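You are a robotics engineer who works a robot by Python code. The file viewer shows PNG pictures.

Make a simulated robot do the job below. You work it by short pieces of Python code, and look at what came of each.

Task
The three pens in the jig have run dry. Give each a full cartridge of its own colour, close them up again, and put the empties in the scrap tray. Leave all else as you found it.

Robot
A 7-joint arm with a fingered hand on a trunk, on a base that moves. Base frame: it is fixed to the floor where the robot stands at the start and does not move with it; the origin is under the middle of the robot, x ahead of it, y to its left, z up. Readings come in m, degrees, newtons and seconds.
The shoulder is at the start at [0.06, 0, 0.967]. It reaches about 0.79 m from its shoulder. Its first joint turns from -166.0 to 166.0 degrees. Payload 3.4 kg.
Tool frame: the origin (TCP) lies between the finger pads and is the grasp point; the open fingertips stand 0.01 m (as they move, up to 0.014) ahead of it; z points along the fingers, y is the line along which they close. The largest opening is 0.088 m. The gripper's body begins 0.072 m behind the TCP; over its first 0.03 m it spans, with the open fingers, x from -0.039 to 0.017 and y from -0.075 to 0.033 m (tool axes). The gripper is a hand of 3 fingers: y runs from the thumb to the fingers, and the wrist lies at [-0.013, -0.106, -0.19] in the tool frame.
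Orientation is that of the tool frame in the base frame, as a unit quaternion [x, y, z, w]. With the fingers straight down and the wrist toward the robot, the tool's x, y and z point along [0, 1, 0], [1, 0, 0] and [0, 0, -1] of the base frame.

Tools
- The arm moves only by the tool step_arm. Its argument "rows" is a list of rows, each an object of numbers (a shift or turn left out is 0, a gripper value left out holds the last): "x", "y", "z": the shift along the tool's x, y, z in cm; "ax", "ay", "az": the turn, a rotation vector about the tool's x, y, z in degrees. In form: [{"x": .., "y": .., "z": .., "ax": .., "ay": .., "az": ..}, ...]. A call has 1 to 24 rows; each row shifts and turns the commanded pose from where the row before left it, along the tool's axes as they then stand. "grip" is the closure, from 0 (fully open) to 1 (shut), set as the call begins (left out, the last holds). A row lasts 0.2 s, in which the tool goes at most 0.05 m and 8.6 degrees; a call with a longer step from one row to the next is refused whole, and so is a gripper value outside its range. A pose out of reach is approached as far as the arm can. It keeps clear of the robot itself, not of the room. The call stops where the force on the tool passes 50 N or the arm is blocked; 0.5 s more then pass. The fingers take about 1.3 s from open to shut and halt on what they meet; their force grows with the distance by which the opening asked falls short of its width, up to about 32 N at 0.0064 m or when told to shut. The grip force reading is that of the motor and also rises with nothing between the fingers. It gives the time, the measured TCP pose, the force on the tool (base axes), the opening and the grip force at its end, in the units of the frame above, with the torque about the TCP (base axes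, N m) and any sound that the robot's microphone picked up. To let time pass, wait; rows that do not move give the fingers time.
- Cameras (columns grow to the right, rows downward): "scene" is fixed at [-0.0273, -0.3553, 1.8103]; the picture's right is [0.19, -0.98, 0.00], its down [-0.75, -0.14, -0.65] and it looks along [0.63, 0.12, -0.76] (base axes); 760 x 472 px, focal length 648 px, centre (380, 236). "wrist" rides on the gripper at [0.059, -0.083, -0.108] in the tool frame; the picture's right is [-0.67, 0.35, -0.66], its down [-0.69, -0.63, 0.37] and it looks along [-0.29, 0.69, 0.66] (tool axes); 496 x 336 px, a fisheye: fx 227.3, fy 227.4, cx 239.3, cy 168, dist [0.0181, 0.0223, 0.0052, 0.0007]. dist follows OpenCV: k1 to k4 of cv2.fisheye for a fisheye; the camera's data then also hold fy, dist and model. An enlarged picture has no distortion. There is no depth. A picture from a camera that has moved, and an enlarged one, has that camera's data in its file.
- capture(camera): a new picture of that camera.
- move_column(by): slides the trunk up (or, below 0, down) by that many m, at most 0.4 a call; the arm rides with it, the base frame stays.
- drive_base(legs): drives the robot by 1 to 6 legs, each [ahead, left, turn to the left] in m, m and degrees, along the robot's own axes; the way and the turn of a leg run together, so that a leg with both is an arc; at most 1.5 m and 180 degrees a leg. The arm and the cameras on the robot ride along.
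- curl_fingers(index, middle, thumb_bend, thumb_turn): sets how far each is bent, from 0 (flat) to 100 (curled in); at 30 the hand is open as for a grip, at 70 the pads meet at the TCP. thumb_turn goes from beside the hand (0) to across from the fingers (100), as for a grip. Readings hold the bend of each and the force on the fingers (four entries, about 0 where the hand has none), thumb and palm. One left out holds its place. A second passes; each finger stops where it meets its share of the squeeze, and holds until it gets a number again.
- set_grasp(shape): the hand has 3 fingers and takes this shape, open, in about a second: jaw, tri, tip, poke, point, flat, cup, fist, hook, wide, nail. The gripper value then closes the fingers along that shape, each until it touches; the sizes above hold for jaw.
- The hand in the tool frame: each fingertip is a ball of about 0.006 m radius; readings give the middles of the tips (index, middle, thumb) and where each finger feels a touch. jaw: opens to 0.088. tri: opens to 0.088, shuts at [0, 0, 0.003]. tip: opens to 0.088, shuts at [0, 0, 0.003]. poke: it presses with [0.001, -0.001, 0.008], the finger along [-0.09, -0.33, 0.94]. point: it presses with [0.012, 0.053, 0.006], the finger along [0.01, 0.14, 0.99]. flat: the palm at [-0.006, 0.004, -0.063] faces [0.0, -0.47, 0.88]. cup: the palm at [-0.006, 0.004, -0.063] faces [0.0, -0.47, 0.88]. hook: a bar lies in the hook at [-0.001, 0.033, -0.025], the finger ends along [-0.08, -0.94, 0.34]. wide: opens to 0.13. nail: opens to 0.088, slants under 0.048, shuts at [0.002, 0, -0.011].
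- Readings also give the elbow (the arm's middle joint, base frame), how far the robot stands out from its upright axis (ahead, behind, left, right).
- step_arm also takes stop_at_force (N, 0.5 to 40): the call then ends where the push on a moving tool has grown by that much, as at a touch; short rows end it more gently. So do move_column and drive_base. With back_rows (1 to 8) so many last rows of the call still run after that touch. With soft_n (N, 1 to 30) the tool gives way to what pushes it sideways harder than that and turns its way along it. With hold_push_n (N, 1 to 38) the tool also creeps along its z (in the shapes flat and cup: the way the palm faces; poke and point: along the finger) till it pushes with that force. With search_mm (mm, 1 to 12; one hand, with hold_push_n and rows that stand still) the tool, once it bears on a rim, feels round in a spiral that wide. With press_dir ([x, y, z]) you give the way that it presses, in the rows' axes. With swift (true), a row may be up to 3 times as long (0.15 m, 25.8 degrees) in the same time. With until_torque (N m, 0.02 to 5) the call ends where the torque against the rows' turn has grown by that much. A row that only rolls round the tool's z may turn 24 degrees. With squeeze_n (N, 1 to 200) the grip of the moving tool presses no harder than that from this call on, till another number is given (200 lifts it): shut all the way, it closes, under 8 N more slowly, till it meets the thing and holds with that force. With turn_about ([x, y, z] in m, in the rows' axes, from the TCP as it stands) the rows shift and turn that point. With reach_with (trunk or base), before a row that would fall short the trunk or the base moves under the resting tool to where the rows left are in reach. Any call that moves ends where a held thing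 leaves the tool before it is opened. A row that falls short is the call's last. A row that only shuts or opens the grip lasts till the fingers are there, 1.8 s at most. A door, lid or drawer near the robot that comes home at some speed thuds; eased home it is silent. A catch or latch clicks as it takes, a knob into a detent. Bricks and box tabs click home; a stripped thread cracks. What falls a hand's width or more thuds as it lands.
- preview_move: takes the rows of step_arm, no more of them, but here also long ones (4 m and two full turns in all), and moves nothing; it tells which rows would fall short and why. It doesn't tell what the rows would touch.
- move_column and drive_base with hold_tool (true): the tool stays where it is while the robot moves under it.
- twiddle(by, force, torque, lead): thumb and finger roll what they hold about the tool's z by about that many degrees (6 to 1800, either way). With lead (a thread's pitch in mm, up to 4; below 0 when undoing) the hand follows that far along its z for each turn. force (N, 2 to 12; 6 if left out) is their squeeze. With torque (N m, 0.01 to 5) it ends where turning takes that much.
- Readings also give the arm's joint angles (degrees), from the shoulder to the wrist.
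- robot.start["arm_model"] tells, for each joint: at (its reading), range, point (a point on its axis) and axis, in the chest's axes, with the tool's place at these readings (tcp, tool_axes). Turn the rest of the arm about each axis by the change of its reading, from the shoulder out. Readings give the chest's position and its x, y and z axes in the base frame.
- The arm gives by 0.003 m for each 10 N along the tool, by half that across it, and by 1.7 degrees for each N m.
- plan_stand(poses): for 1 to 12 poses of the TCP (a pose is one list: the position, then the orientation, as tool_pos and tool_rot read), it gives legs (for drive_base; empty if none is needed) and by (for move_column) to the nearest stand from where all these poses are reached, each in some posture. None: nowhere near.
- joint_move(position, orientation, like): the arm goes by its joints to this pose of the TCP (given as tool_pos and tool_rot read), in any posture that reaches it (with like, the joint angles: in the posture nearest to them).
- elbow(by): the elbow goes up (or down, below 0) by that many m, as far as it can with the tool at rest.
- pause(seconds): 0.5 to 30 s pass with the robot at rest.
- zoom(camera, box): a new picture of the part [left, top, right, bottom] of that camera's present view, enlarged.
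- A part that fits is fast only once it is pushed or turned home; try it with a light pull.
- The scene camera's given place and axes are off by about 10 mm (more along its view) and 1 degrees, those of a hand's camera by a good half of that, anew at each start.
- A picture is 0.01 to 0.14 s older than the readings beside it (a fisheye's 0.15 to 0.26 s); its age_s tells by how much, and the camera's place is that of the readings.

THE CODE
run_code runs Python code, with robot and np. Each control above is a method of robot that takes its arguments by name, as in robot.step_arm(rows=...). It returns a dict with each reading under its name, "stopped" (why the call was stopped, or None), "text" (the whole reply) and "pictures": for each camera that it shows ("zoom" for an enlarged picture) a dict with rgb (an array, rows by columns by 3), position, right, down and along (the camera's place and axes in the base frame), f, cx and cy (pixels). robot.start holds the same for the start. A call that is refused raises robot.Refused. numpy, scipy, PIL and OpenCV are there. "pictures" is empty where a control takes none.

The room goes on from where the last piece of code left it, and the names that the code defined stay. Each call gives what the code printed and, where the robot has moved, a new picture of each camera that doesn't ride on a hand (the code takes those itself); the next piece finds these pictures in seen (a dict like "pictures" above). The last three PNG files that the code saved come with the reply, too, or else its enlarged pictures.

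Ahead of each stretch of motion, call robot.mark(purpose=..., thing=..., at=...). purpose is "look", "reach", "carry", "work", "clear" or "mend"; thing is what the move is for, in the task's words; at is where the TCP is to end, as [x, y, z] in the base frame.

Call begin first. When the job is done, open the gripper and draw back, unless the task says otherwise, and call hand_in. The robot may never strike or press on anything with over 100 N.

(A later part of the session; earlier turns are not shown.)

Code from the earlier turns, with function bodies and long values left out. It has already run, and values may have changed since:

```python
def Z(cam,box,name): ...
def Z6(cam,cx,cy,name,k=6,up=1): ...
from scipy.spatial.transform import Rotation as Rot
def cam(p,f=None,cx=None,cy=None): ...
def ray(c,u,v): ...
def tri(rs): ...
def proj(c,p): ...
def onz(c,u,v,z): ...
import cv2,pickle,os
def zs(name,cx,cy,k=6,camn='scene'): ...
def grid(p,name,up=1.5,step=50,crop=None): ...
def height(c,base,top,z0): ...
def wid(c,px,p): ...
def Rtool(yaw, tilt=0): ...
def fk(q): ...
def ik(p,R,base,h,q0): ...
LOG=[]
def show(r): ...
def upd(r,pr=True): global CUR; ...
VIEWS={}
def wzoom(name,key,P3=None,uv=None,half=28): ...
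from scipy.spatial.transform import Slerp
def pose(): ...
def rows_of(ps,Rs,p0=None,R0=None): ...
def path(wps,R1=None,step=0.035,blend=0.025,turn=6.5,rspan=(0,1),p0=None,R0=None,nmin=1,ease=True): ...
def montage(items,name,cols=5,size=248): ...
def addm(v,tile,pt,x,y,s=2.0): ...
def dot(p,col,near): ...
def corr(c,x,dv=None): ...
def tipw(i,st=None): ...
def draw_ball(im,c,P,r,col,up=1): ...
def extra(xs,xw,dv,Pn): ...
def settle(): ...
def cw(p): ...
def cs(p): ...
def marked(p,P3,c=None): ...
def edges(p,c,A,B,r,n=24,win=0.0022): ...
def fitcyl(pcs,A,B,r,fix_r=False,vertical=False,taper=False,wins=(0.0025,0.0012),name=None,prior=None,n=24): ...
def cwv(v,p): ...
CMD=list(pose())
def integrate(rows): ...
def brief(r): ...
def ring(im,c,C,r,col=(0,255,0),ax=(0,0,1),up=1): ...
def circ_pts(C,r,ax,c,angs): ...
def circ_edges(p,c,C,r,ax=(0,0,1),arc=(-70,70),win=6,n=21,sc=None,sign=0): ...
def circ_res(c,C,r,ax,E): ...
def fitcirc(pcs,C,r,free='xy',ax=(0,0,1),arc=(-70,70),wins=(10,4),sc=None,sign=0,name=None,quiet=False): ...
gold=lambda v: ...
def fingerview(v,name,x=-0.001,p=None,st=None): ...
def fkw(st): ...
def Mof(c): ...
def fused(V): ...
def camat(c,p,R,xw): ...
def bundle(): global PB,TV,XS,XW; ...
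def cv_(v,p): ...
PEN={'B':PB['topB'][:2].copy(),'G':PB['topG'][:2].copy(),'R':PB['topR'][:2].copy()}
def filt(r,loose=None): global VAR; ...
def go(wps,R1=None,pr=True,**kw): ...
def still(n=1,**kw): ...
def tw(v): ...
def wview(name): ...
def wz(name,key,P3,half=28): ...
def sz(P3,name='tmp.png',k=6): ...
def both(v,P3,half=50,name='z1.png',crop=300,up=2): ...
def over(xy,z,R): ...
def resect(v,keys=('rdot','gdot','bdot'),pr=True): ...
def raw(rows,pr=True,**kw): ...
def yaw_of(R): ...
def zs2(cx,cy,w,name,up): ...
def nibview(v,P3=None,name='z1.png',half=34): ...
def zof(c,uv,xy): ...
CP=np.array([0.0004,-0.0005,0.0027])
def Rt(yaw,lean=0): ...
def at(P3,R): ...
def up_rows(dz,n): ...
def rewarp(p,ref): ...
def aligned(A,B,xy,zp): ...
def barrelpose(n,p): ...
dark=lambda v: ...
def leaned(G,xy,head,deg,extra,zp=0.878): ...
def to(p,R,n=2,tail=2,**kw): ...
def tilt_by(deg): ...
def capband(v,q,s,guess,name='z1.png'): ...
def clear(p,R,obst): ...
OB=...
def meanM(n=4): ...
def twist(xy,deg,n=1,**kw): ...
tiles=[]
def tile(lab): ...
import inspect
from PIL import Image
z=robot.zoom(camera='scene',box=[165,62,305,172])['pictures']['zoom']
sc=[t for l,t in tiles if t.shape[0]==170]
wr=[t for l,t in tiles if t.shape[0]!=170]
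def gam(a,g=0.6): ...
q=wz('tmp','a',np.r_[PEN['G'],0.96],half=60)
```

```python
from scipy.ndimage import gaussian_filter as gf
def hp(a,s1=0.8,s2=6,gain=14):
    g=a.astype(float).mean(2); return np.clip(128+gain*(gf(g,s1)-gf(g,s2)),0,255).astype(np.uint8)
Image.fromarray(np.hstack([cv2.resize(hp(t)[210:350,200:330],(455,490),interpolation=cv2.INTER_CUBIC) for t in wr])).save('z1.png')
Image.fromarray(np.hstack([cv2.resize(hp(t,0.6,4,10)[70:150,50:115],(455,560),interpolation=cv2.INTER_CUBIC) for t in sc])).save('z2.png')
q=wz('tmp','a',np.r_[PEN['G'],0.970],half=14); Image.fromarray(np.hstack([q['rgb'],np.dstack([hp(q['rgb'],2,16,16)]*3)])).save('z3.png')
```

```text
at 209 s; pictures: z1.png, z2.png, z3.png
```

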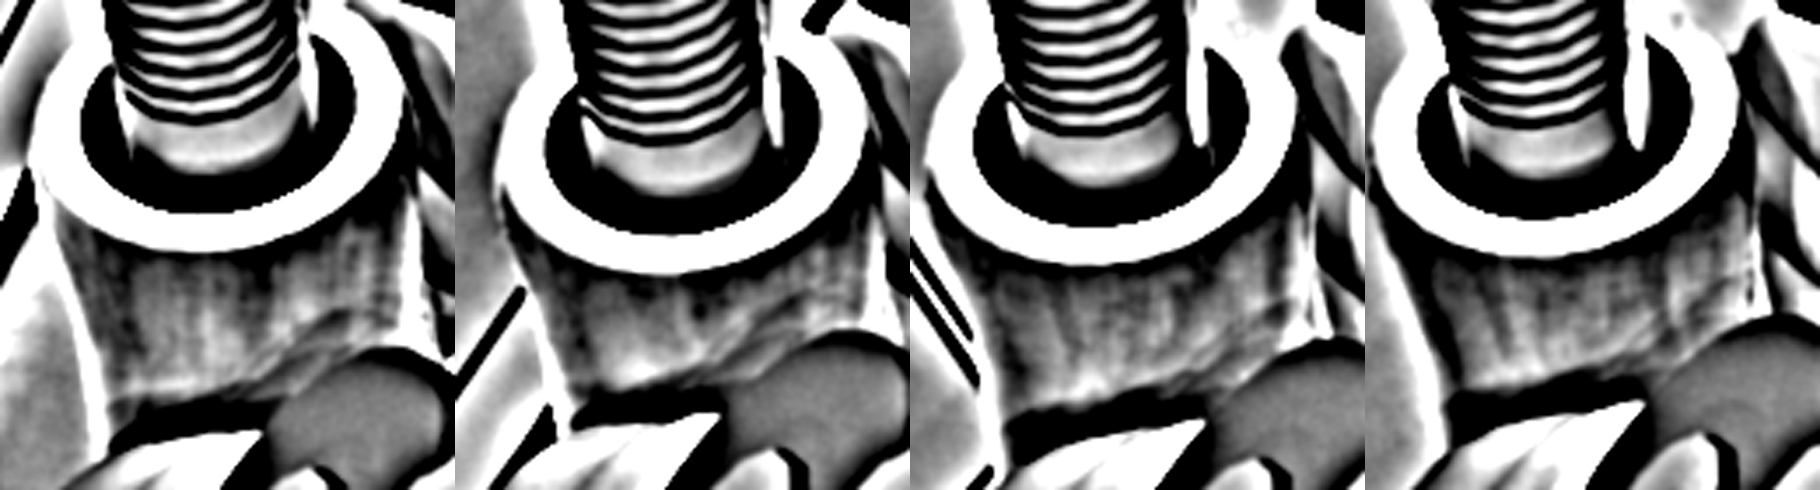

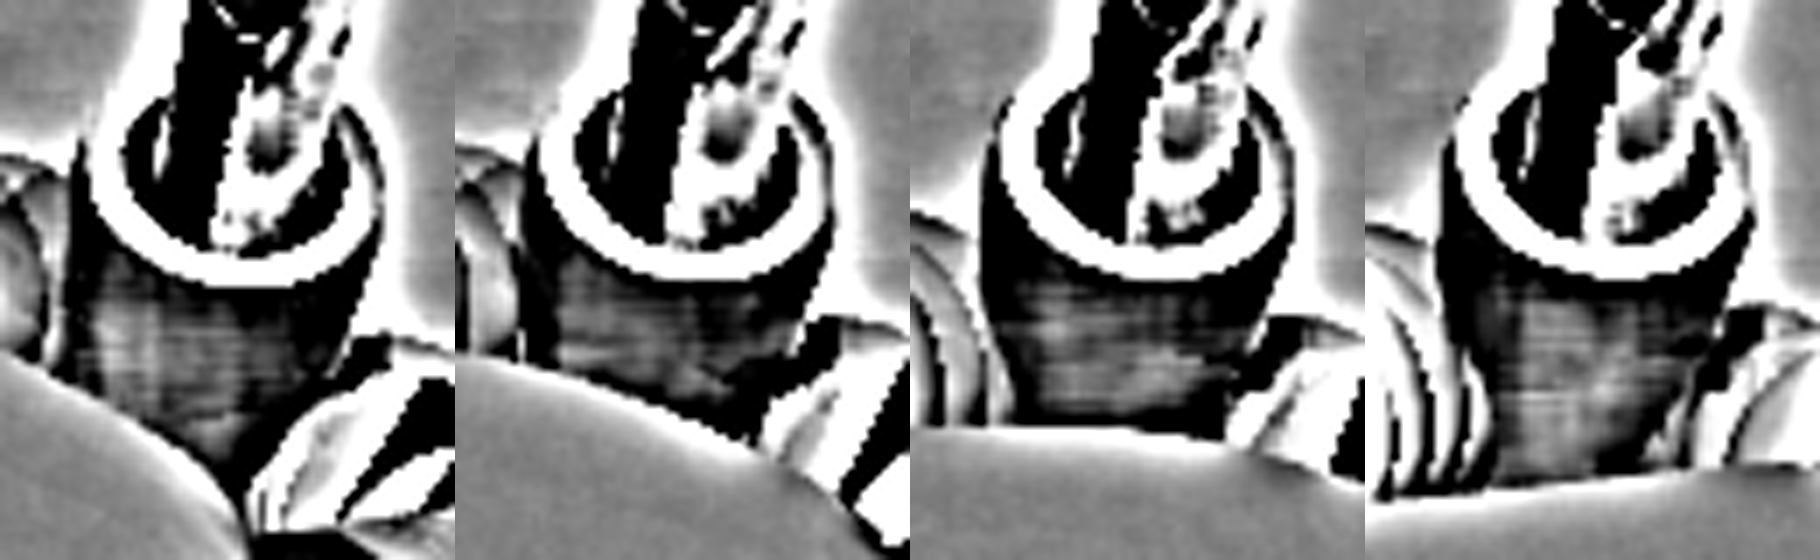

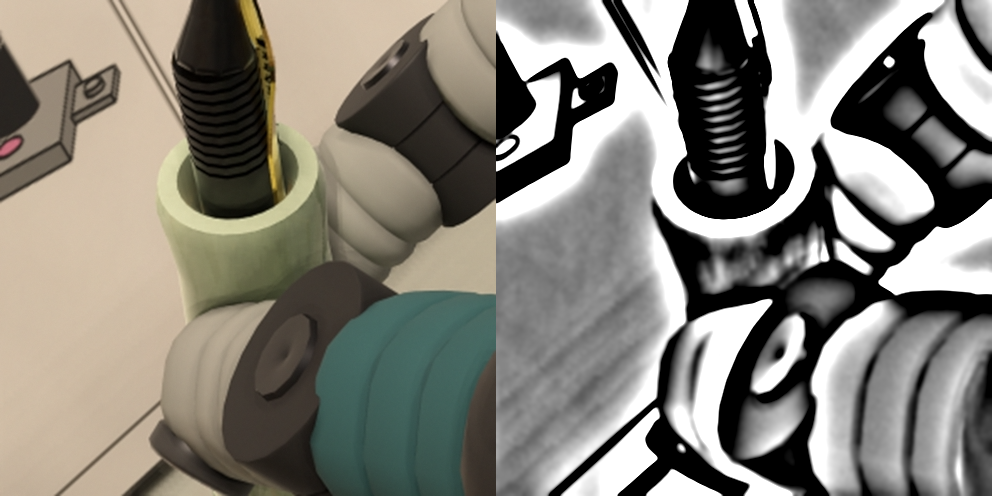

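```python
for k,v in VIEWS.items(): print(k,np.round(v['pos'],4),list(v['zooms'].keys()),'scene' in v, end=' | ')
acc=[]
for i in range(8):
    z=robot.zoom(camera='scene',box=[225,30,351,108])['pictures']['zoom']; acc.append(z['rgb'].astype(float))
m=np.mean(acc,0); print(m.shape); Image.fromarray(m.astype(np.uint8)).save('z2.png')
```

```text
v0 [ 0.1803 -0.3264  1.0296] ['cartB', 'cartG', 'rdot', 'gdot', 'peg1', 'peg3', 'nib1', 'topR', 'topG', 'topB', 'cup1'] False | v1 [ 0.26   -0.4454  1.0308] ['cartB', 'cartR', 'cartG', 'rdot', 'gdot', 'bdot', 'peg1', 'peg2', 'peg3', 'nib1', 'nib2', 'nib3', 'topR', 'topG', 'topB', 'cup1', 'fat1', 'fat2', 'fat3', 'tall1'] False | v2 [ 0.4319 -0.4484  1.0561] ['cartR', 'cartG', 'rdot', 'gdot', 'bdot', 'peg1', 'peg2', 'peg3', 'nib1', 'nib2', 'nib3', 'topR', 'topG', 'topB', 'fat1', 'fat2', 'tall1', 'tall2', 'tall3', 'tip0', 'tip2'] False | v3 [ 0.598  -0.4516  1.0411] ['rdot', 'gdot', 'bdot', 'peg3', 'nib3', 'topR', 'topG', 'topB', 'capB', 'mid'] False | v4 [ 0.6004 -0.453   1.004 ] ['grip'] False | v5 [ 0.5995 -0.4521  1.015 ] ['grip'] False | v6 [ 0.4369 -0.5819  0.9609] ['cap', 'mouth'] False | v7 [ 0.4409 -0.5829  0.9282] ['cap', 'mid'] False | v8 [ 0.5986 -0.4517  0.9977] ['sec', 'rdot', 'gdot', 'bdot'] False | v9 [ 0.5995 -0.4512  0.977 ] ['a'] True | v10 [ 0.5986 -0.4448  0.9918] ['a', 'b', 'c'] True | v11 [ 0.5987 -0.4453  0.9919] ['a', 'rdot', 'gdot', 'bdot'] False | v12 [ 0.5987 -0.4521  0.9728] ['a', 'rdot', 'gdot', 'bdot'] True | v13 [ 0.599  -0.4523  0.9752] ['a'] True | v14 [ 0.5965 -0.4551  0.9732] ['a'] True | v15 [ 0.5956 -0.458   0.9741] ['a'] True | v16 [ 0.5933 -0.4629  0.9723] ['a', 'gdot', 'bdot'] True | v17 [ 0.5889 -0.4627  0.973 ] ['gdot', 'bdot'] False | v17b [ 0.5889 -0.4627  0.973 ] ['a'] True | v18 [ 0.6001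 -0.4504  0.97  ] ['a', 'gdot', 'bdot'] True | v19 [ 0.6021 -0.4478  0.9699] ['a'] True | v20 [ 0.5992 -0.451   0.9759] ['a', 'gdot', 'bdot'] True | v21 [ 0.6019 -0.4498  0.9929] ['a'] True | v22 [ 0.6013 -0.449   0.9913] ['rdot', 'gdot', 'bdot', 'a'] False | v23 [ 0.6014 -0.4506  0.9917] ['a', 'rdot', 'gdot', 'bdot'] True | v24 [ 0.5996 -0.4519  0.9897] ['a', 'rdot', 'gdot', 'bdot'] True | v25 [ 0.5992 -0.4518  0.9866] ['a'] True | v26 [ 0.5987 -0.4519  0.9683] ['a', 'rdot', 'gdot', 'bdot'] True | v27 [ 0.5988 -0.4519  0.9678] ['a'] True | v28 [ 0.5986 -0.4521  0.9773] ['a'] True | v29 [ 0.5979 -0.4505  0.9668] ['a'] True | v30 [ 0.5972 -0.4519  0.9646] ['a'] True | v31 [ 0.598  -0.4518  0.9666] ['a', 'rdot', 'gdot', 'bdot'] True | v32 [ 0.5989 -0.4521  0.9695] ['a'] True | v33 [ 0.5965 -0.452   0.9641] ['a', 'rdot', 'gdot', 'bdot'] True | v34 [ 0.5982 -0.4512  0.9827] ['a'] True | v35 [ 0.5983 -0.4513  0.9835] ['a', 'rdot', 'gdot', 'bdot'] True | v36 [ 0.5984 -0.4517  0.9774] ['a'] True | v37 [ 0.5996 -0.451   1.0181] ['a', 'rdot', 'gdot', 'bdot', 'b'] True | v38 [ 0.599  -0.453   0.9734] ['a'] True | v39 [ 0.5985 -0.4525  0.9772] ['a'] True | v40 [ 0.5995 -0.4526  0.9737] ['a', 'rdot', 'gdot', 'bdot'] True | v41 [ 0.6013 -0.4574  0.9651] ['a'] True | v42 [ 0.6038 -0.4627  0.9786] ['a'] True | v43 [ 0.6117 -0.4851  0.991 ] ['a'] True | v44 [ 0.6117 -0.4853  0.991 ] ['rdot', 'gdot', 'bdot', 'a'] False | v45 [ 0.5995 -0.4485  0.9974] ['gdot', 'bdot', 'a'] False | v46 [ 0.6252 -0.3852  1.0264] ['a', 'rdot', 'gdot', 'bdot'] True | v47 [ 0.6241 -0.3844  1.0089] ['a'] True | v48 [ 0.3905 -0.5654  0.9614] ['a'] False | v49 [ 0.6263 -0.3857  0.9918] ['a', 'rdot', 'gdot', 'bdot'] True | v50 [ 0.6221 -0.3836  0.9631] ['a', 'gdot', 'bdot'] True | tmp [ 0.6199 -0.3857  0.9631] ['a']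 False | (472, 760, 3)
at 209 s; pictures: z2.png
```

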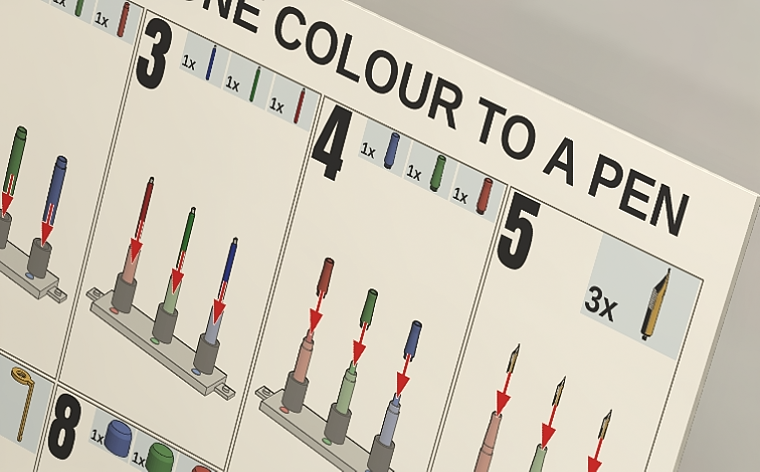

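```python
a=cv2.resize(m[120:225,370:510].astype(np.uint8),None,fx=7,fy=7,interpolation=cv2.INTER_LANCZOS4)
b=cv2.resize(m[250:450,290:440].astype(np.uint8),(551,735),interpolation=cv2.INTER_LANCZOS4)
Image.fromarray(np.hstack([a,b])).save('z1.png')
def zz(v,k): 
    z=VIEWS[v]['zooms'][k]; return z['rgb'] if isinstance(z,dict) else z
Image.fromarray(np.hstack([cv2.resize(gam(zz('v37','a'),0.8),(640,640)),cv2.resize(gam(zz('v37','b'),0.8),(640,640)),cv2.resize(gam(VIEWS['v37']['scene']['rgb'][:,144:616],0.8),(640,640))])).save('z2.png')
Image.fromarray(np.hstack([cv2.resize(gam(VIEWS[v]['scene']['rgb'][:,230:530],0.8),(450,708)) for v in ['v27','v28','v29','v32']])).save('z3.png')
```

```text
at 209 s; pictures: z1.png, z2.png, z3.png
```

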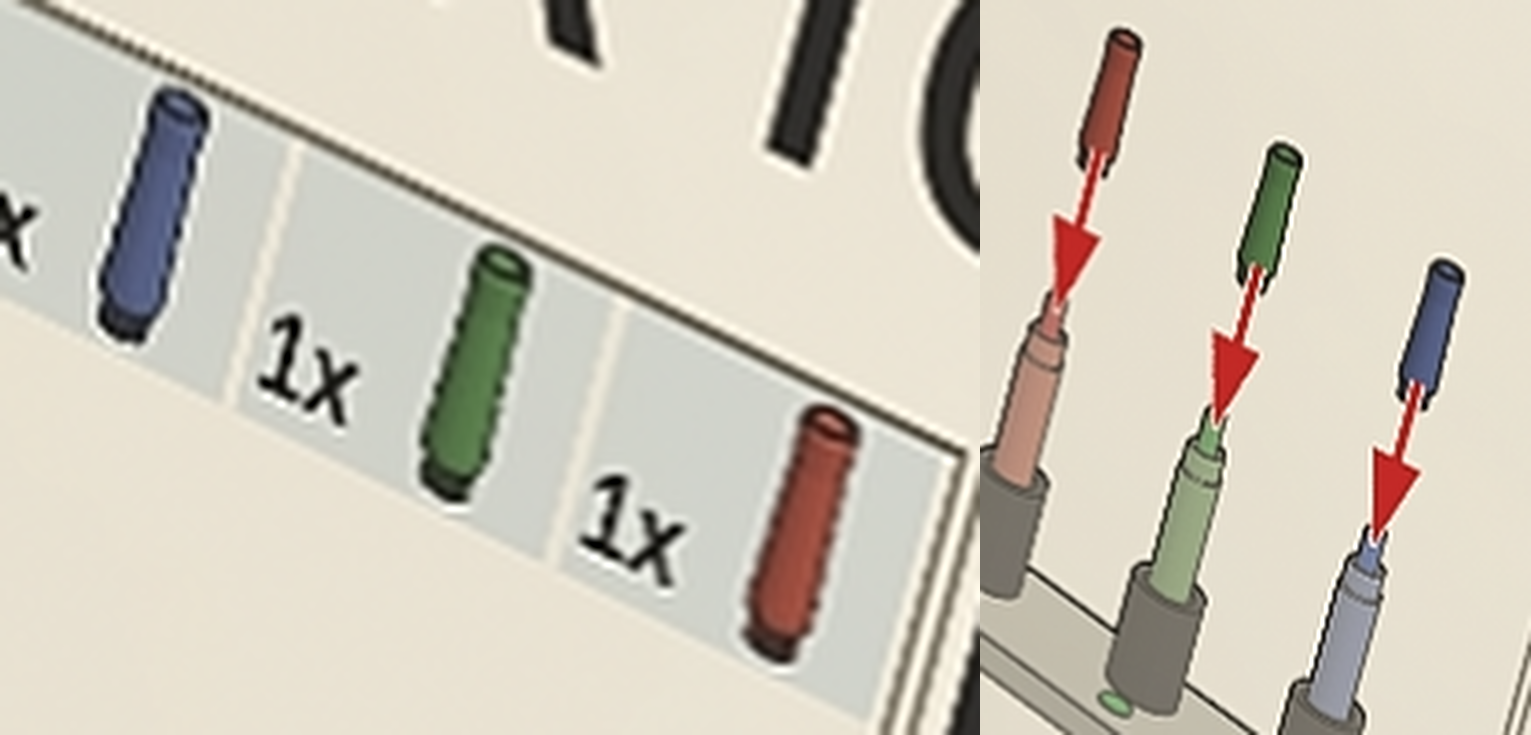

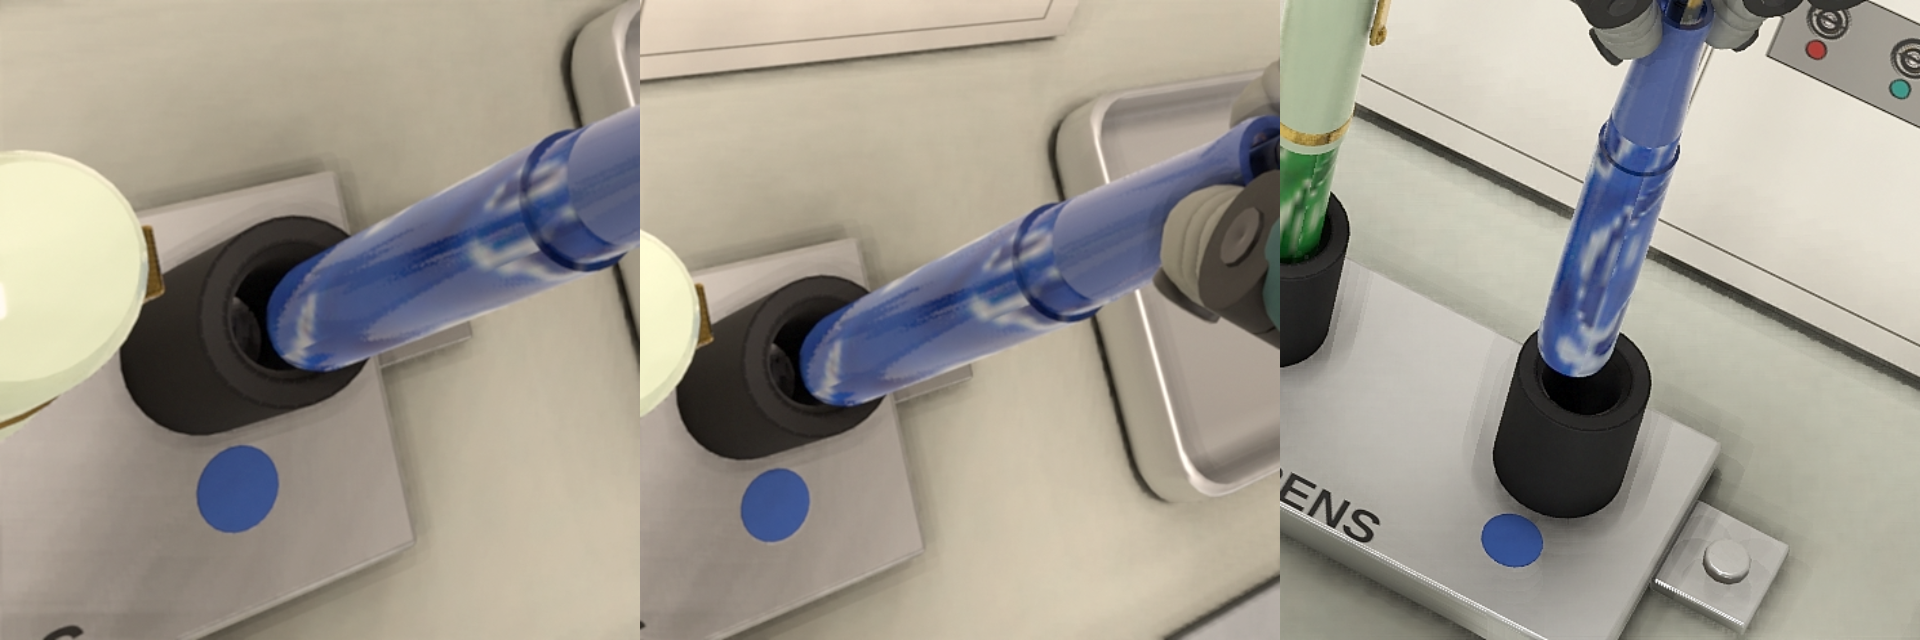

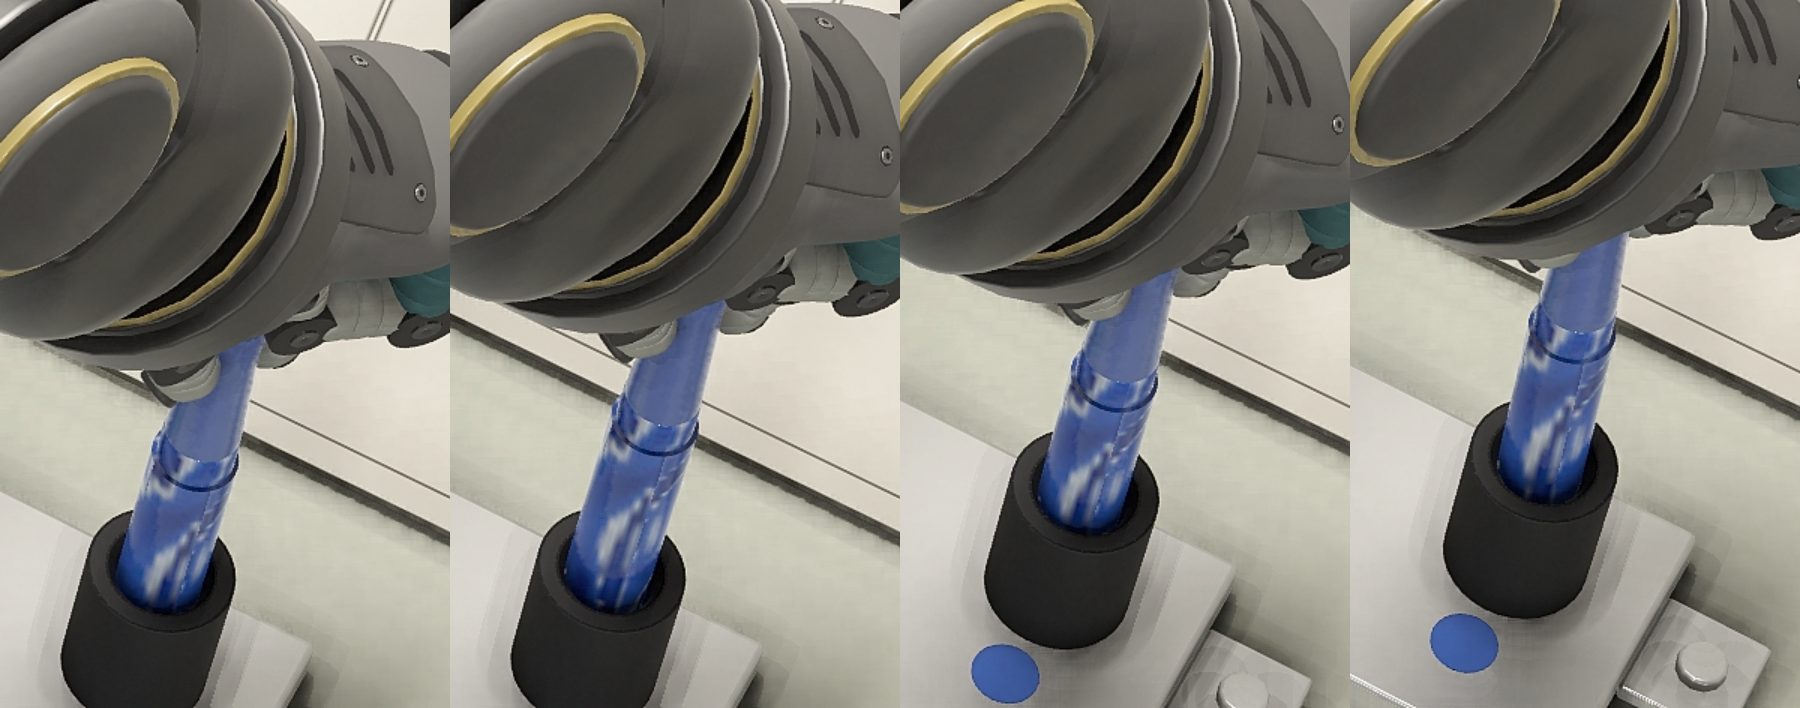

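```python
print(CMD[0], yaw_of(CMD[1]), CP, at(np.r_[PEN['G'],0.960],CMD[1]))
tgt=at(np.r_[PEN['G']+np.array([0.0006,0]),0.963],CMD[1])
robot.mark(purpose='reach',thing='green pen grip section',at=[float(x) for x in tgt])
r=still(1,grip=0.72)
r=to(tgt,CMD[1],n=1,tail=1)
r=still(1,grip=1,squeeze_n=30)
r=still(3); print(r['touch'],r['moment'])
q,s=both('v51',np.r_[PEN['G'],0.965],half=30,crop=200)
```

```text
[ 0.6221 -0.385   0.9614] -88.00045543840092 [ 0.0004 -0.0005  0.0027] [ 0.6221 -0.385   0.9614]
{'clock': 210.9, 'tool_pos': [0.6208, -0.3857, 0.9616], 'wrist_force': [0.0, 0.2, 0.2], 'mean force': [-1.14, 0.45, -0.45], 'finger_gap': 0.0261, 'finger forces': [0.0, 0.0, 0.0, 0.0, 0.1, 0.0], 'fingertips': [[0.0007, 0.0187, 0.0027], [-0.0069, -0.0043, -0.0394], [-0.0002, -0.0193, 0.0024]], 'joint angles': [-24.7, 19.7, -58.5, 111.6, -27.8, 0.1, 110.6]}
{'clock': 211.6, 'tool_pos': [0.6229, -0.3851, 0.9652], 'wrist_force': [0.1, -0.3, 0.0], 'finger_gap': 0.0257, 'finger forces': [0.1, 0.1, 0.0, 0.0, 0.1, 0.1], 'fingertips': [[0.0007, 0.0187, 0.0027], [-0.0069, -0.0043, -0.0394], [-0.0002, -0.0193, 0.0024]], 'joint angles': [-24.5, 19.4, -58.0, 111.0, -27.8, 0.9, 110.4]}
  moment [0.03, -0.01, 0.01] yaw -87.9 cmd yaw -88.0 reading-cmd [ 0.2 -0.1  0.8]
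{'clock': 213.0, 'tool_pos': [0.6245, -0.3842, 0.9645], 'wrist_force': [2.5, 0.0, -0.1], 'mean force': [0.38, 0.01, 0.09], 'finger_gap': 0.0089, 'finger forces': [27.0, 0.0, 0.1, 0.0, 27.0, 0.0], 'fingertips': [[0.0001, 0.0093, 0.0034], [-0.0068, -0.0027, -0.0419], [0.0014, -0.0079, 0.0021]], 'joint angles': [-24.4, 19.6, -57.9, 110.9, -27.7, 0.9, 110.5]}
{'clock': 214.0, 'tool_pos': [0.6256, -0.3833, 0.9648], 'wrist_force': [5.1, -0.2, -0.6], 'mean force': [5.38, 0.48, 0.17], 'finger_gap': 0.007, 'finger forces': [25.6, 0.1, 0.1, 0.0, 26.3, 0.0], 'fingertips': [[0.0001, 0.0093, 0.0034], [-0.0067, -0.0027, -0.0499], [-0.0002, -0.0069, 0.0008]], 'joint angles': [-24.2, 19.6, -57.6, 110.8, -27.7, 0.8, 110.4]}
[[0.0004, 0.0072, 0.0015], None, [-0.0001, -0.004, 0.0014]] [0.02, 0.0, -0.01]
at 214 s; pictures: scene, z1.png
```

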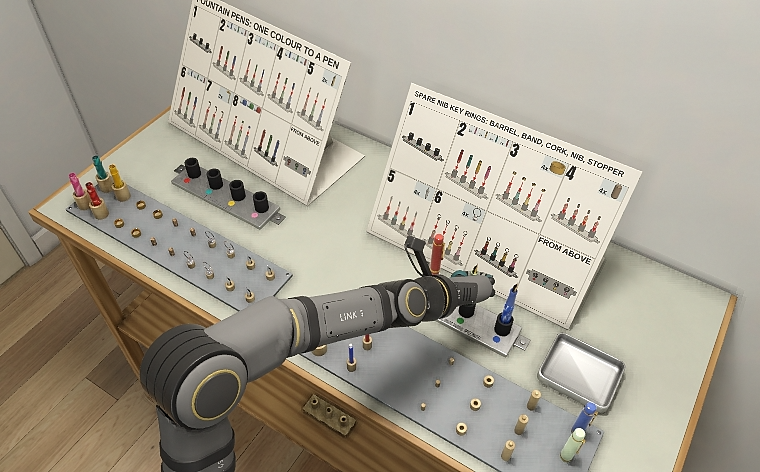

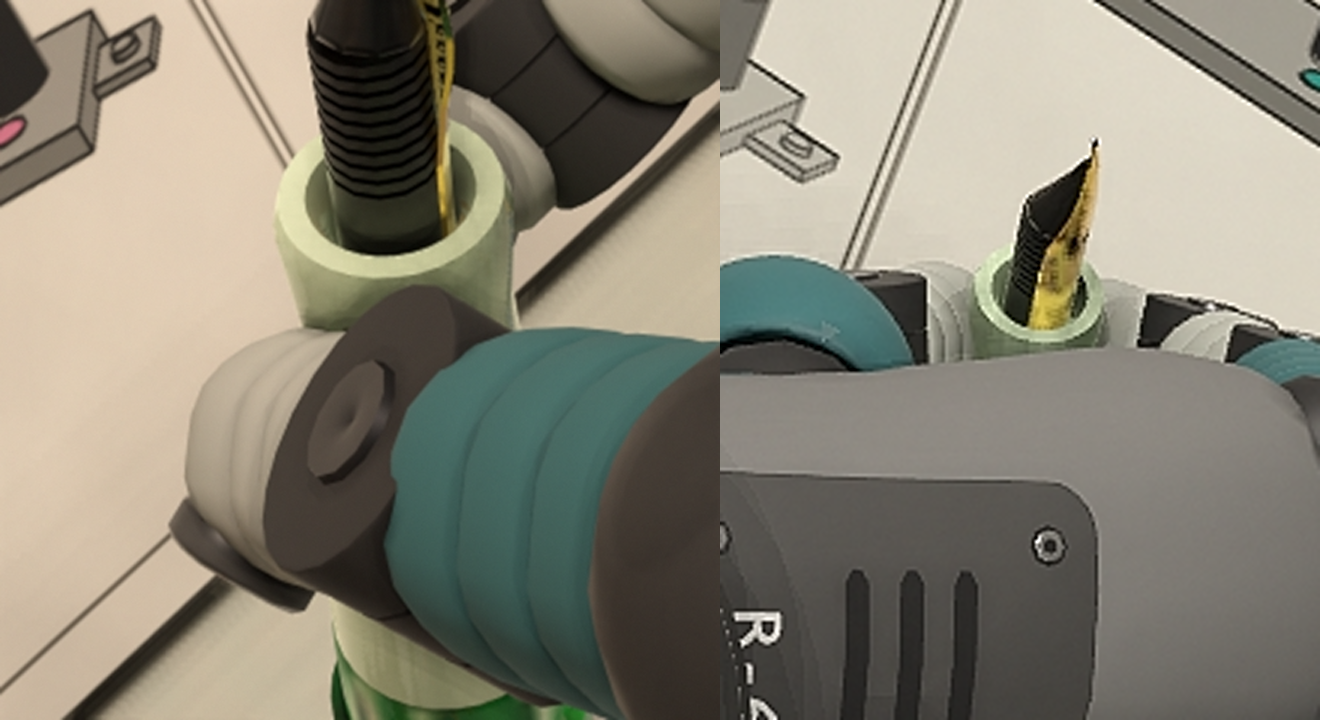

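```python
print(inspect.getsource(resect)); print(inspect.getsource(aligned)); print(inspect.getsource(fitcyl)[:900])
RG=Rt(-60,9); tgt=at(np.r_[PEN['G'],0.965],RG)
sl=Slerp([0,1],Rot.concatenate([CMD[1],RG]))
for x in np.linspace(0,1,6): print(clear(at(np.r_[PEN['G'],0.963+0.002*x],sl(x)),sl(x),OB))
robot.mark(purpose='reach',thing='green pen grip section',at=[float(x) for x in tgt])
r=still(1,grip=0.68)
r=go([tgt],RG,tail=1)
q,s=both('v52',np.r_[PEN['G'],0.965],half=40,crop=240)
```

```text
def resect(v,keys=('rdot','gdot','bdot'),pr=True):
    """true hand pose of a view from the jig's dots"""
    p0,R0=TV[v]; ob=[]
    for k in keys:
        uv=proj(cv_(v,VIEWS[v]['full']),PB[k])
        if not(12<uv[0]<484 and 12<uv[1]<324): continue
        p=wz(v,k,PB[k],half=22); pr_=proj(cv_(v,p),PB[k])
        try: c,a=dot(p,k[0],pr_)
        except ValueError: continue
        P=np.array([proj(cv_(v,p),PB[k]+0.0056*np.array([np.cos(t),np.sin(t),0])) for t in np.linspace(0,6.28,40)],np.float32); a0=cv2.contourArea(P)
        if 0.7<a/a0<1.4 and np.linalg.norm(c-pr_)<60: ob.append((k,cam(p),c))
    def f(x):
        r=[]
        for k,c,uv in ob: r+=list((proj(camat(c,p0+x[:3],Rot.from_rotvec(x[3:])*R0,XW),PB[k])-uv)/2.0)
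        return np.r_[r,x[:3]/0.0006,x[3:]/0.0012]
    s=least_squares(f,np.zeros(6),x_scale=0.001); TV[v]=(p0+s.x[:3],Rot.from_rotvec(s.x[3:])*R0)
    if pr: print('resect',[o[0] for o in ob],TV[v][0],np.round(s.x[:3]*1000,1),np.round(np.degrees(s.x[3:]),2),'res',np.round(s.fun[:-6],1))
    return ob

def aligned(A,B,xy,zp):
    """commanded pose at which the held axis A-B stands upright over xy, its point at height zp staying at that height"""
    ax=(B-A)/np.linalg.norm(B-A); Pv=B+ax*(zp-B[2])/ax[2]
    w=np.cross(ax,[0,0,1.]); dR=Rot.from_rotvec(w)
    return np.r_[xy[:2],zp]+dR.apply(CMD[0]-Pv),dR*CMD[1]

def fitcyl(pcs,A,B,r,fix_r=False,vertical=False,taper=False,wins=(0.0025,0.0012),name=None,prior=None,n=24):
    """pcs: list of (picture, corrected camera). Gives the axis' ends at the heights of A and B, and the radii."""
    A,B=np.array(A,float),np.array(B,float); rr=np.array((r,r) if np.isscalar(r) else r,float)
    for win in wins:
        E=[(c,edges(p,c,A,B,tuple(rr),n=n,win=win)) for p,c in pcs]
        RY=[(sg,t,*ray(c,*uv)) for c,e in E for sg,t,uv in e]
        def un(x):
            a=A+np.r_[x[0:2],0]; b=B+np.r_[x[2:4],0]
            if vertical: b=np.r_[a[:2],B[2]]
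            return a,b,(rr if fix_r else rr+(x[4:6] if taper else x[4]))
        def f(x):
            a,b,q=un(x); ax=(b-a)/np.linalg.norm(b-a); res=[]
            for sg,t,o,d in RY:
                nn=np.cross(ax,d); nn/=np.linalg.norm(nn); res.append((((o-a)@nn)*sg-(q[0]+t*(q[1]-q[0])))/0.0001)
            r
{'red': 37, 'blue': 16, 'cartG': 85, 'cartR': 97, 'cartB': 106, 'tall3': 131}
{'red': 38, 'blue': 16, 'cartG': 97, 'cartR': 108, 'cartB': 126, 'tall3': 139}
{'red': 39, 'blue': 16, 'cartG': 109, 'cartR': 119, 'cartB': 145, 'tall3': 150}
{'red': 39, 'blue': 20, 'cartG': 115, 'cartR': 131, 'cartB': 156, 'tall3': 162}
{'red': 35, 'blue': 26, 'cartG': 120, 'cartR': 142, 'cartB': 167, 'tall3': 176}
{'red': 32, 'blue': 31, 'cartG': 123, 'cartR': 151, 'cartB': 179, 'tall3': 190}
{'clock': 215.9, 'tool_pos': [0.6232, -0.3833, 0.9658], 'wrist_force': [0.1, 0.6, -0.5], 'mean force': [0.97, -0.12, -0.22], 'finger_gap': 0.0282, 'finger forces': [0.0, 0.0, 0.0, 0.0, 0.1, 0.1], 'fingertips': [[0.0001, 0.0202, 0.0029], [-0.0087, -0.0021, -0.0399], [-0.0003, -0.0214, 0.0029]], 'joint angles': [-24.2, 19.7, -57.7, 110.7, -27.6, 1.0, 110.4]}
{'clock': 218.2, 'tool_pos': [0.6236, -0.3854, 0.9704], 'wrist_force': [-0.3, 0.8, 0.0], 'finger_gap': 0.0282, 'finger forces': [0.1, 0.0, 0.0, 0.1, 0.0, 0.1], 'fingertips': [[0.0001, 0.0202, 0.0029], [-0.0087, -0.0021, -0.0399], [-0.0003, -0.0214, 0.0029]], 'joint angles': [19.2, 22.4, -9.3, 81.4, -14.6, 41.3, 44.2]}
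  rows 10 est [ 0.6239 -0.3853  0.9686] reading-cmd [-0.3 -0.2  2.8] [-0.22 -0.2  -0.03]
at 218 s; pictures: scene, z1.png
```

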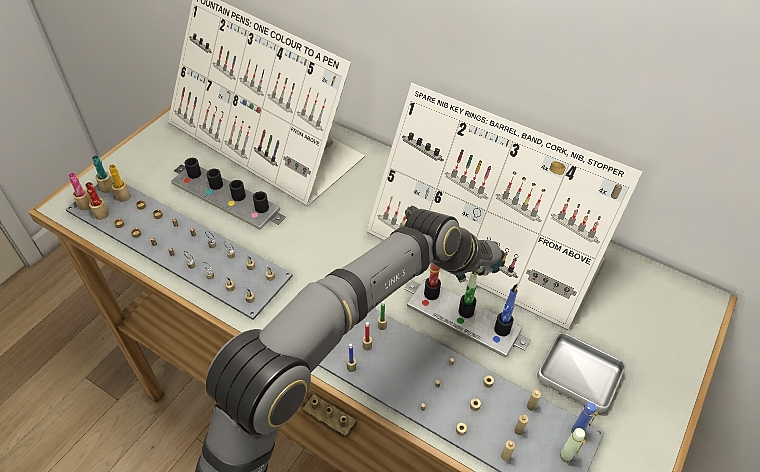

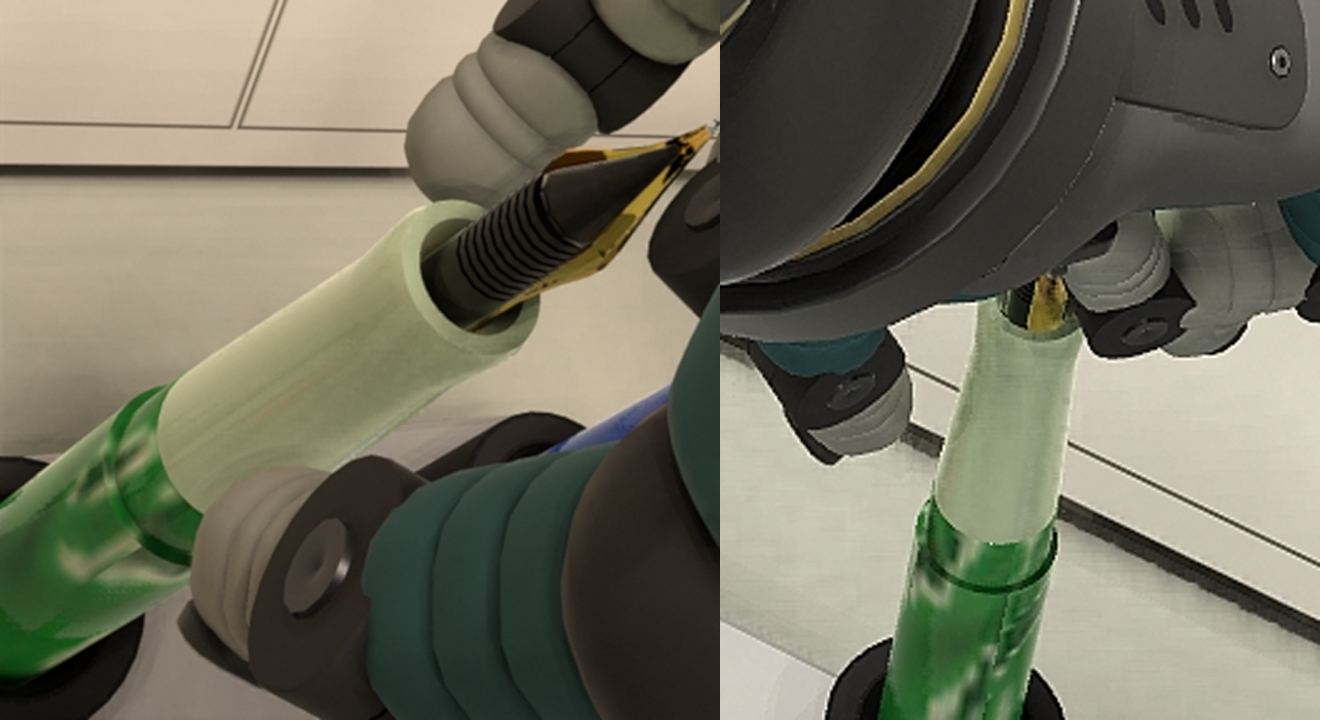

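```python
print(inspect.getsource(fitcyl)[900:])
def inhand(v,xy,z=0.965):
    p,R=TV[v]; return np.round(R.inv().apply(np.r_[xy,z]-p)*1000,2)
resect('v52'); print('green axis in tool (mm)',inhand('v52',PEN['G']),'CP',CP*1000)
print('blue v26',TV['v26'][0],inhand('v26',PEN['B']))
out=fitcyl([(q,cv_('v52',q)),(s,cs(s))],np.r_[PEN['G'],0.950],np.r_[PEN['G'],0.966],(0.0062,0.0056),vertical=True,taper=True,name='z2.png')
print(out)
```

```text
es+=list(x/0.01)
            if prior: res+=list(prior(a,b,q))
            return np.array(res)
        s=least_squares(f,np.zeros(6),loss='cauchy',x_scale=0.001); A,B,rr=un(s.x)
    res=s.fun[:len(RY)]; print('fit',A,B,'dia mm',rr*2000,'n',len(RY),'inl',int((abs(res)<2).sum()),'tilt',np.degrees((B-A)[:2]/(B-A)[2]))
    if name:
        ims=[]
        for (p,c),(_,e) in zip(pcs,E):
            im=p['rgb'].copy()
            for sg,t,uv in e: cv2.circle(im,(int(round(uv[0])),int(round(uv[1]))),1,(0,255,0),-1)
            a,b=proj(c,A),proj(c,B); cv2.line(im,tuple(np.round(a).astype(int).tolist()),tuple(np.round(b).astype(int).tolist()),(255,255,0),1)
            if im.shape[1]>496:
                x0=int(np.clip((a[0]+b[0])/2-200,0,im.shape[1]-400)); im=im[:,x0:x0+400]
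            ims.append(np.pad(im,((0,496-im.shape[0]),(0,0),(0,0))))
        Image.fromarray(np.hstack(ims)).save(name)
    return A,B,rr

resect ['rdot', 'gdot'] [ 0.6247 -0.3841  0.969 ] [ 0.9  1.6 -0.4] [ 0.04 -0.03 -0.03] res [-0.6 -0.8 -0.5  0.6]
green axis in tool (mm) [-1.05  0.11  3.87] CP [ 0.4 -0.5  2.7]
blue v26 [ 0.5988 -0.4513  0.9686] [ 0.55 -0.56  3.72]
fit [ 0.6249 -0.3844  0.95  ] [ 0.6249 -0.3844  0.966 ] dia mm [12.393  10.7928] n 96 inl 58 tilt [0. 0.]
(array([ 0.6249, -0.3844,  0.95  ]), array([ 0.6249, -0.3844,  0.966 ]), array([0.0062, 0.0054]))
at 218 s; pictures: z2.png
```

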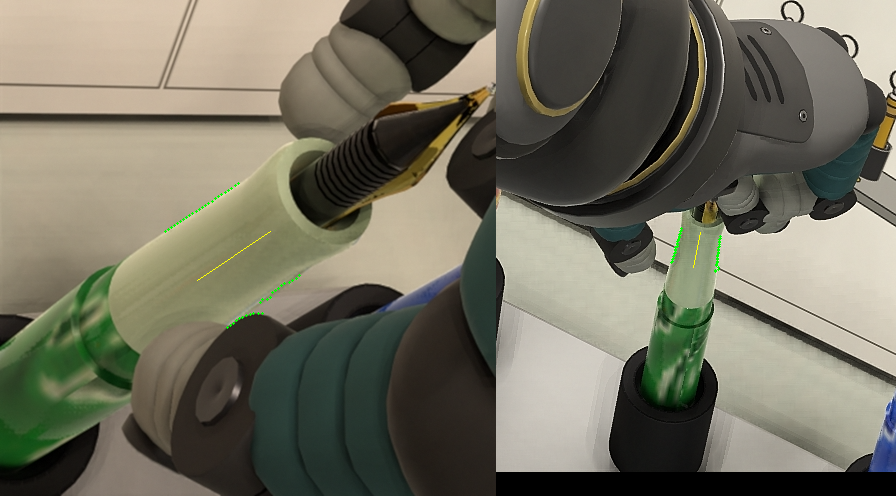

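```python
PEN['G']=np.array([0.6247,-0.3844])
d=inhand('v52',np.array([0.6249,-0.3844]))-np.array([0.5,-0.5,3.0]); print(d)
r=raw([dict(x=float(d[0]/10),y=float(d[1]/10),z=float(d[2]/10)),{}])
r=still(1,grip=1,squeeze_n=28)
r=still(3); print(r['touch'],r['moment'])
```

```text
[-1.12  0.86  0.94]
{'clock': 218.7, 'tool_pos': [0.624, -0.3863, 0.9691], 'wrist_force': [-0.4, 0.2, 1.1], 'finger_gap': 0.0282, 'finger forces': [0.1, 0.0, 0.0, 0.0, 0.0, 0.0], 'fingertips': [[0.0001, 0.0202, 0.0029], [-0.0087, -0.0021, -0.0399], [-0.0003, -0.0214, 0.0029]], 'joint angles': [19.3, 22.5, -9.4, 81.5, -14.5, 41.1, 44.2]}
  moment [-0.02, 0.02, 0.0] yaw -60.0 cmd yaw -60.0 reading-cmd [0.5 0.2 1.6]
{'clock': 220.4, 'tool_pos': [0.6246, -0.3866, 0.9676], 'wrist_force': [0.4, 0.4, 0.3], 'mean force': [0.11, -0.38, -0.03], 'finger_gap': 0.0055, 'finger forces': [26.2, 0.0, 0.1, 0.1, 25.4, 0.0], 'fingertips': [[0.0017, 0.0067, 0.0033], [-0.0079, -0.0028, -0.045], [-0.001, -0.0102, 0.0015]], 'joint angles': [19.2, 22.5, -9.4, 81.7, -14.6, 40.9, 44.4]}
{'clock': 221.3, 'tool_pos': [0.6245, -0.3867, 0.9675], 'wrist_force': [0.4, -0.5, 0.2], 'mean force': [1.15, -0.26, 0.08], 'finger_gap': 0.0055, 'finger forces': [26.6, 0.0, 0.0, 0.1, 25.5, 0.0], 'fingertips': [[0.0017, 0.0067, 0.0033], [-0.0075, -0.0025, -0.0483], [-0.0003, -0.0099, 0.0017]], 'joint angles': [19.3, 22.5, -9.4, 81.7, -14.6, 40.9, 44.3]}
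[[0.001, 0.0044, 0.0027], None, [0.0, -0.0072, 0.0021]] [-0.02, 0.0, 0.0]
at 221 s; pictures: scene
```

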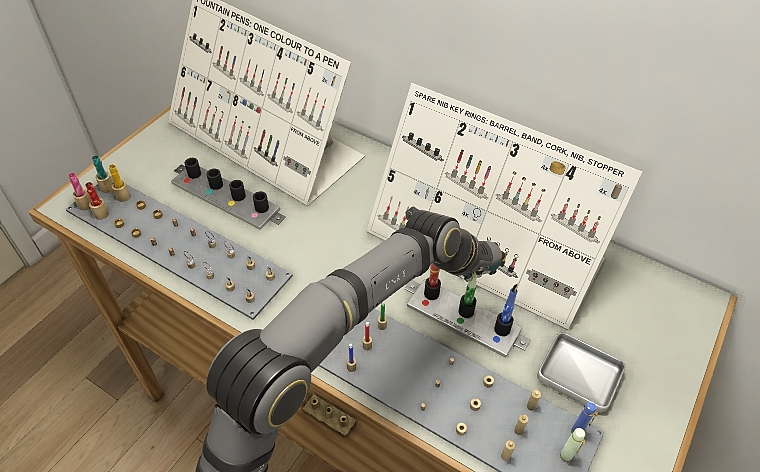

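```python
def shift(dp,n=2,tail=3,**kw):
    d=CMD[1].inv().apply(np.array(dp)/n)*100
    return raw([dict(x=float(d[0]),y=float(d[1]),z=float(d[2]))]*n+[{}]*tail,**kw)
robot.mark(purpose='work',thing='green pen grip section',at=[float(CMD[0][0]),float(CMD[0][1]),float(CMD[0][2]+0.007)])
G0=CMD[0].copy()
r=shift([0,0,0.0045],n=3,tail=3)
for Ft,tl in [(10.5,6),(12.0,9)]:
    if r.get('heard') or r['stopped']: break
    F=np.array(r['mean force'])
    if F[2]>-3: break
    r=shift(np.r_[F[:2]*0.0003,(Ft+F[2])*0.00052],n=2,tail=tl); print(r['touch'])
print(CMD[0]-G0)
```

```text
{'clock': 222.6, 'tool_pos': [0.6233, -0.3865, 0.9688], 'wrist_force': [0.6, 0.3, -7.6], 'mean force': [0.89, -0.23, -7.14], 'finger_gap': 0.0052, 'finger forces': [25.7, 0.1, 0.0, 0.0, 24.6, 0.0], 'fingertips': [[0.0017, 0.0067, 0.0033], [-0.0079, -0.002, -0.0494], [-0.0003, -0.0099, 0.0017]], 'joint angles': [19.3, 22.3, -9.4, 81.6, -14.5, 41.2, 44.1]}
  moment [-0.02, 0.0, 0.04] yaw -60.0 cmd yaw -60.0 reading-cmd [-0.2 -0.  -3.2]
{'clock': 224.3, 'tool_pos': [0.6241, -0.386, 0.9697], 'wrist_force': [-1.7, 0.5, -11.2], 'mean force': [-0.6, 0.54, -11.29], 'finger_gap': 0.0052, 'finger forces': [24.8, 0.0, 0.0, 0.0, 25.8, 0.0], 'fingertips': [[0.0017, 0.0067, 0.0033], [-0.0079, -0.002, -0.0494], [-0.0003, -0.0099, 0.0017]], 'joint angles': [19.3, 22.4, -9.4, 81.3, -14.5, 41.4, 44.1]}
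  moment [-0.02, 0.0, 0.06] yaw -60.0 cmd yaw -60.0 reading-cmd [ 0.4  0.6 -4.1]
[[0.0011, 0.0047, 0.003], None, [-0.0001, -0.0082, 0.0012]]
{'clock': 226.6, 'tool_pos': [0.624, -0.3861, 0.9699], 'wrist_force': [-0.7, 1.2, -11.8], 'mean force': [-0.94, 1.03, -12.44], 'finger_gap': 0.0051, 'finger forces': [24.7, 0.0, 0.0, 0.0, 25.7, 0.1], 'fingertips': [[0.0017, 0.0067, 0.0033], [-0.0079, -0.002, -0.0494], [-0.0003, -0.0099, 0.0017]], 'joint angles': [19.3, 22.3, -9.3, 81.4, -14.4, 41.3, 44.0]}
  moment [-0.02, -0.01, 0.03] yaw -60.0 cmd yaw -60.0 reading-cmd [ 0.4  0.3 -4.2]
[[0.0012, 0.005, 0.0029], None, [0.0002, -0.0063, 0.0013]]
[0.0001 0.0001 0.0066]
at 227 s; pictures: scene
```

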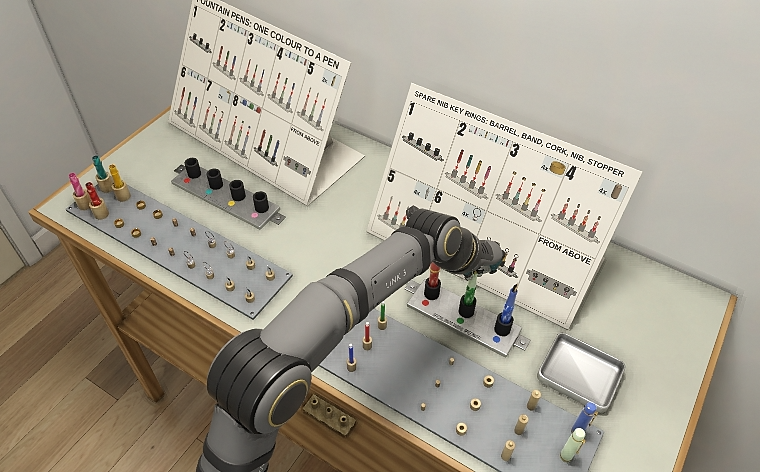

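```python
robot.mark(purpose='work',thing='green pen grip section',at=[float(x) for x in CMD[0]-np.array([0,0,0.003])])
tiles=[]; tile('0')
def twist2(deg,dz=0,lat=np.zeros(2),off=0.005,tail=4,**kw):
    ty=CMD[1].apply([0,1,0]); Pv=CMD[0]+CMD[1].apply(CP)+off*ty; Pv[2]=0
    dR=Rot.from_euler('z',deg,degrees=True); p=Pv+dR.apply(CMD[0]-Pv)+np.r_[lat,dz]
    return raw(rows_of([p],[dR*CMD[1]],CMD[0],CMD[1])+[{}]*tail,**kw)
r=twist2(8,dz=-0.0028); print(r['touch']); tile('8')
for k in (16,24):
    F=np.array(r['mean force'])
    if r.get('heard') or r['stopped'] or np.hypot(*F[:2])>5: break
    r=twist2(8,lat=F[:2]*0.0002); print(r['touch']); tile(str(k))
sc=[t for l,t in tiles if t.shape[0]==170]; wr=[t for l,t in tiles if t.shape[0]!=170]
Image.fromarray(np.hstack([cv2.resize(gam(t),(450,450),interpolation=cv2.INTER_AREA) for t in wr])).save('z2.png')
```

```text
{'clock': 227.7, 'tool_pos': [0.6238, -0.388, 0.9682], 'wrist_force': [-1.0, 1.4, -7.0], 'mean force': [-1.14, 1.75, -7.54], 'finger_gap': 0.0056, 'finger forces': [25.3, 0.0, 0.0, 0.0, 26.2, 0.0], 'fingertips': [[0.0017, 0.0067, 0.0033], [-0.0079, -0.002, -0.0494], [0.0018, -0.0101, 0.0028]], 'joint angles': [24.9, 21.9, -5.0, 82.0, -8.2, 38.8, 30.7]}
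  moment [-0.01, -0.01, -0.01] yaw -51.8 cmd yaw -52.0 reading-cmd [ 0.7 -1.1 -3.1]
[[0.0002, 0.0048, 0.0022], None, [0.0021, -0.0074, 0.0023]]
{'clock': 228.8, 'tool_pos': [0.6235, -0.3882, 0.9681], 'wrist_force': [0.6, 0.7, -5.9], 'mean force': [-0.02, 0.17, -6.67], 'finger_gap': 0.0056, 'finger forces': [25.5, 0.1, 0.0, 0.0, 25.7, 0.0], 'fingertips': [[0.0017, 0.0067, 0.0033], [-0.0079, -0.002, -0.0494], [0.0036, -0.0101, 0.0022]], 'joint angles': [30.6, 22.0, -0.2, 81.8, -1.7, 38.1, 17.1]}
  moment [-0.05, -0.02, -0.04] yaw -43.9 cmd yaw -44.0 reading-cmd [ 1.  -1.2 -3.2]
[[0.0005, 0.0053, 0.0034], None, [0.0028, -0.0067, 0.0018]]
{'clock': 230.0, 'tool_pos': [0.6234, -0.3881, 0.9683], 'wrist_force': [0.1, 0.3, -7.1], 'mean force': [0.67, 0.47, -6.46], 'finger_gap': 0.0052, 'finger forces': [26.6, 0.1, 0.1, 0.0, 26.5, 0.0], 'fingertips': [[0.0017, 0.0067, 0.0033], [-0.0079, -0.002, -0.0494], [0.0048, -0.0095, 0.0026]], 'joint angles': [36.4, 22.9, 4.7, 80.5, 5.0, 38.9, 3.4]}
  moment [-0.06, -0.01, -0.03] yaw -36.1 cmd yaw -36.0 reading-cmd [ 1.2 -0.6 -3. ]
[[0.0023, 0.0049, 0.0025], None, [0.0045, -0.0077, 0.0016]]
at 230 s; pictures: scene, z2.png
```

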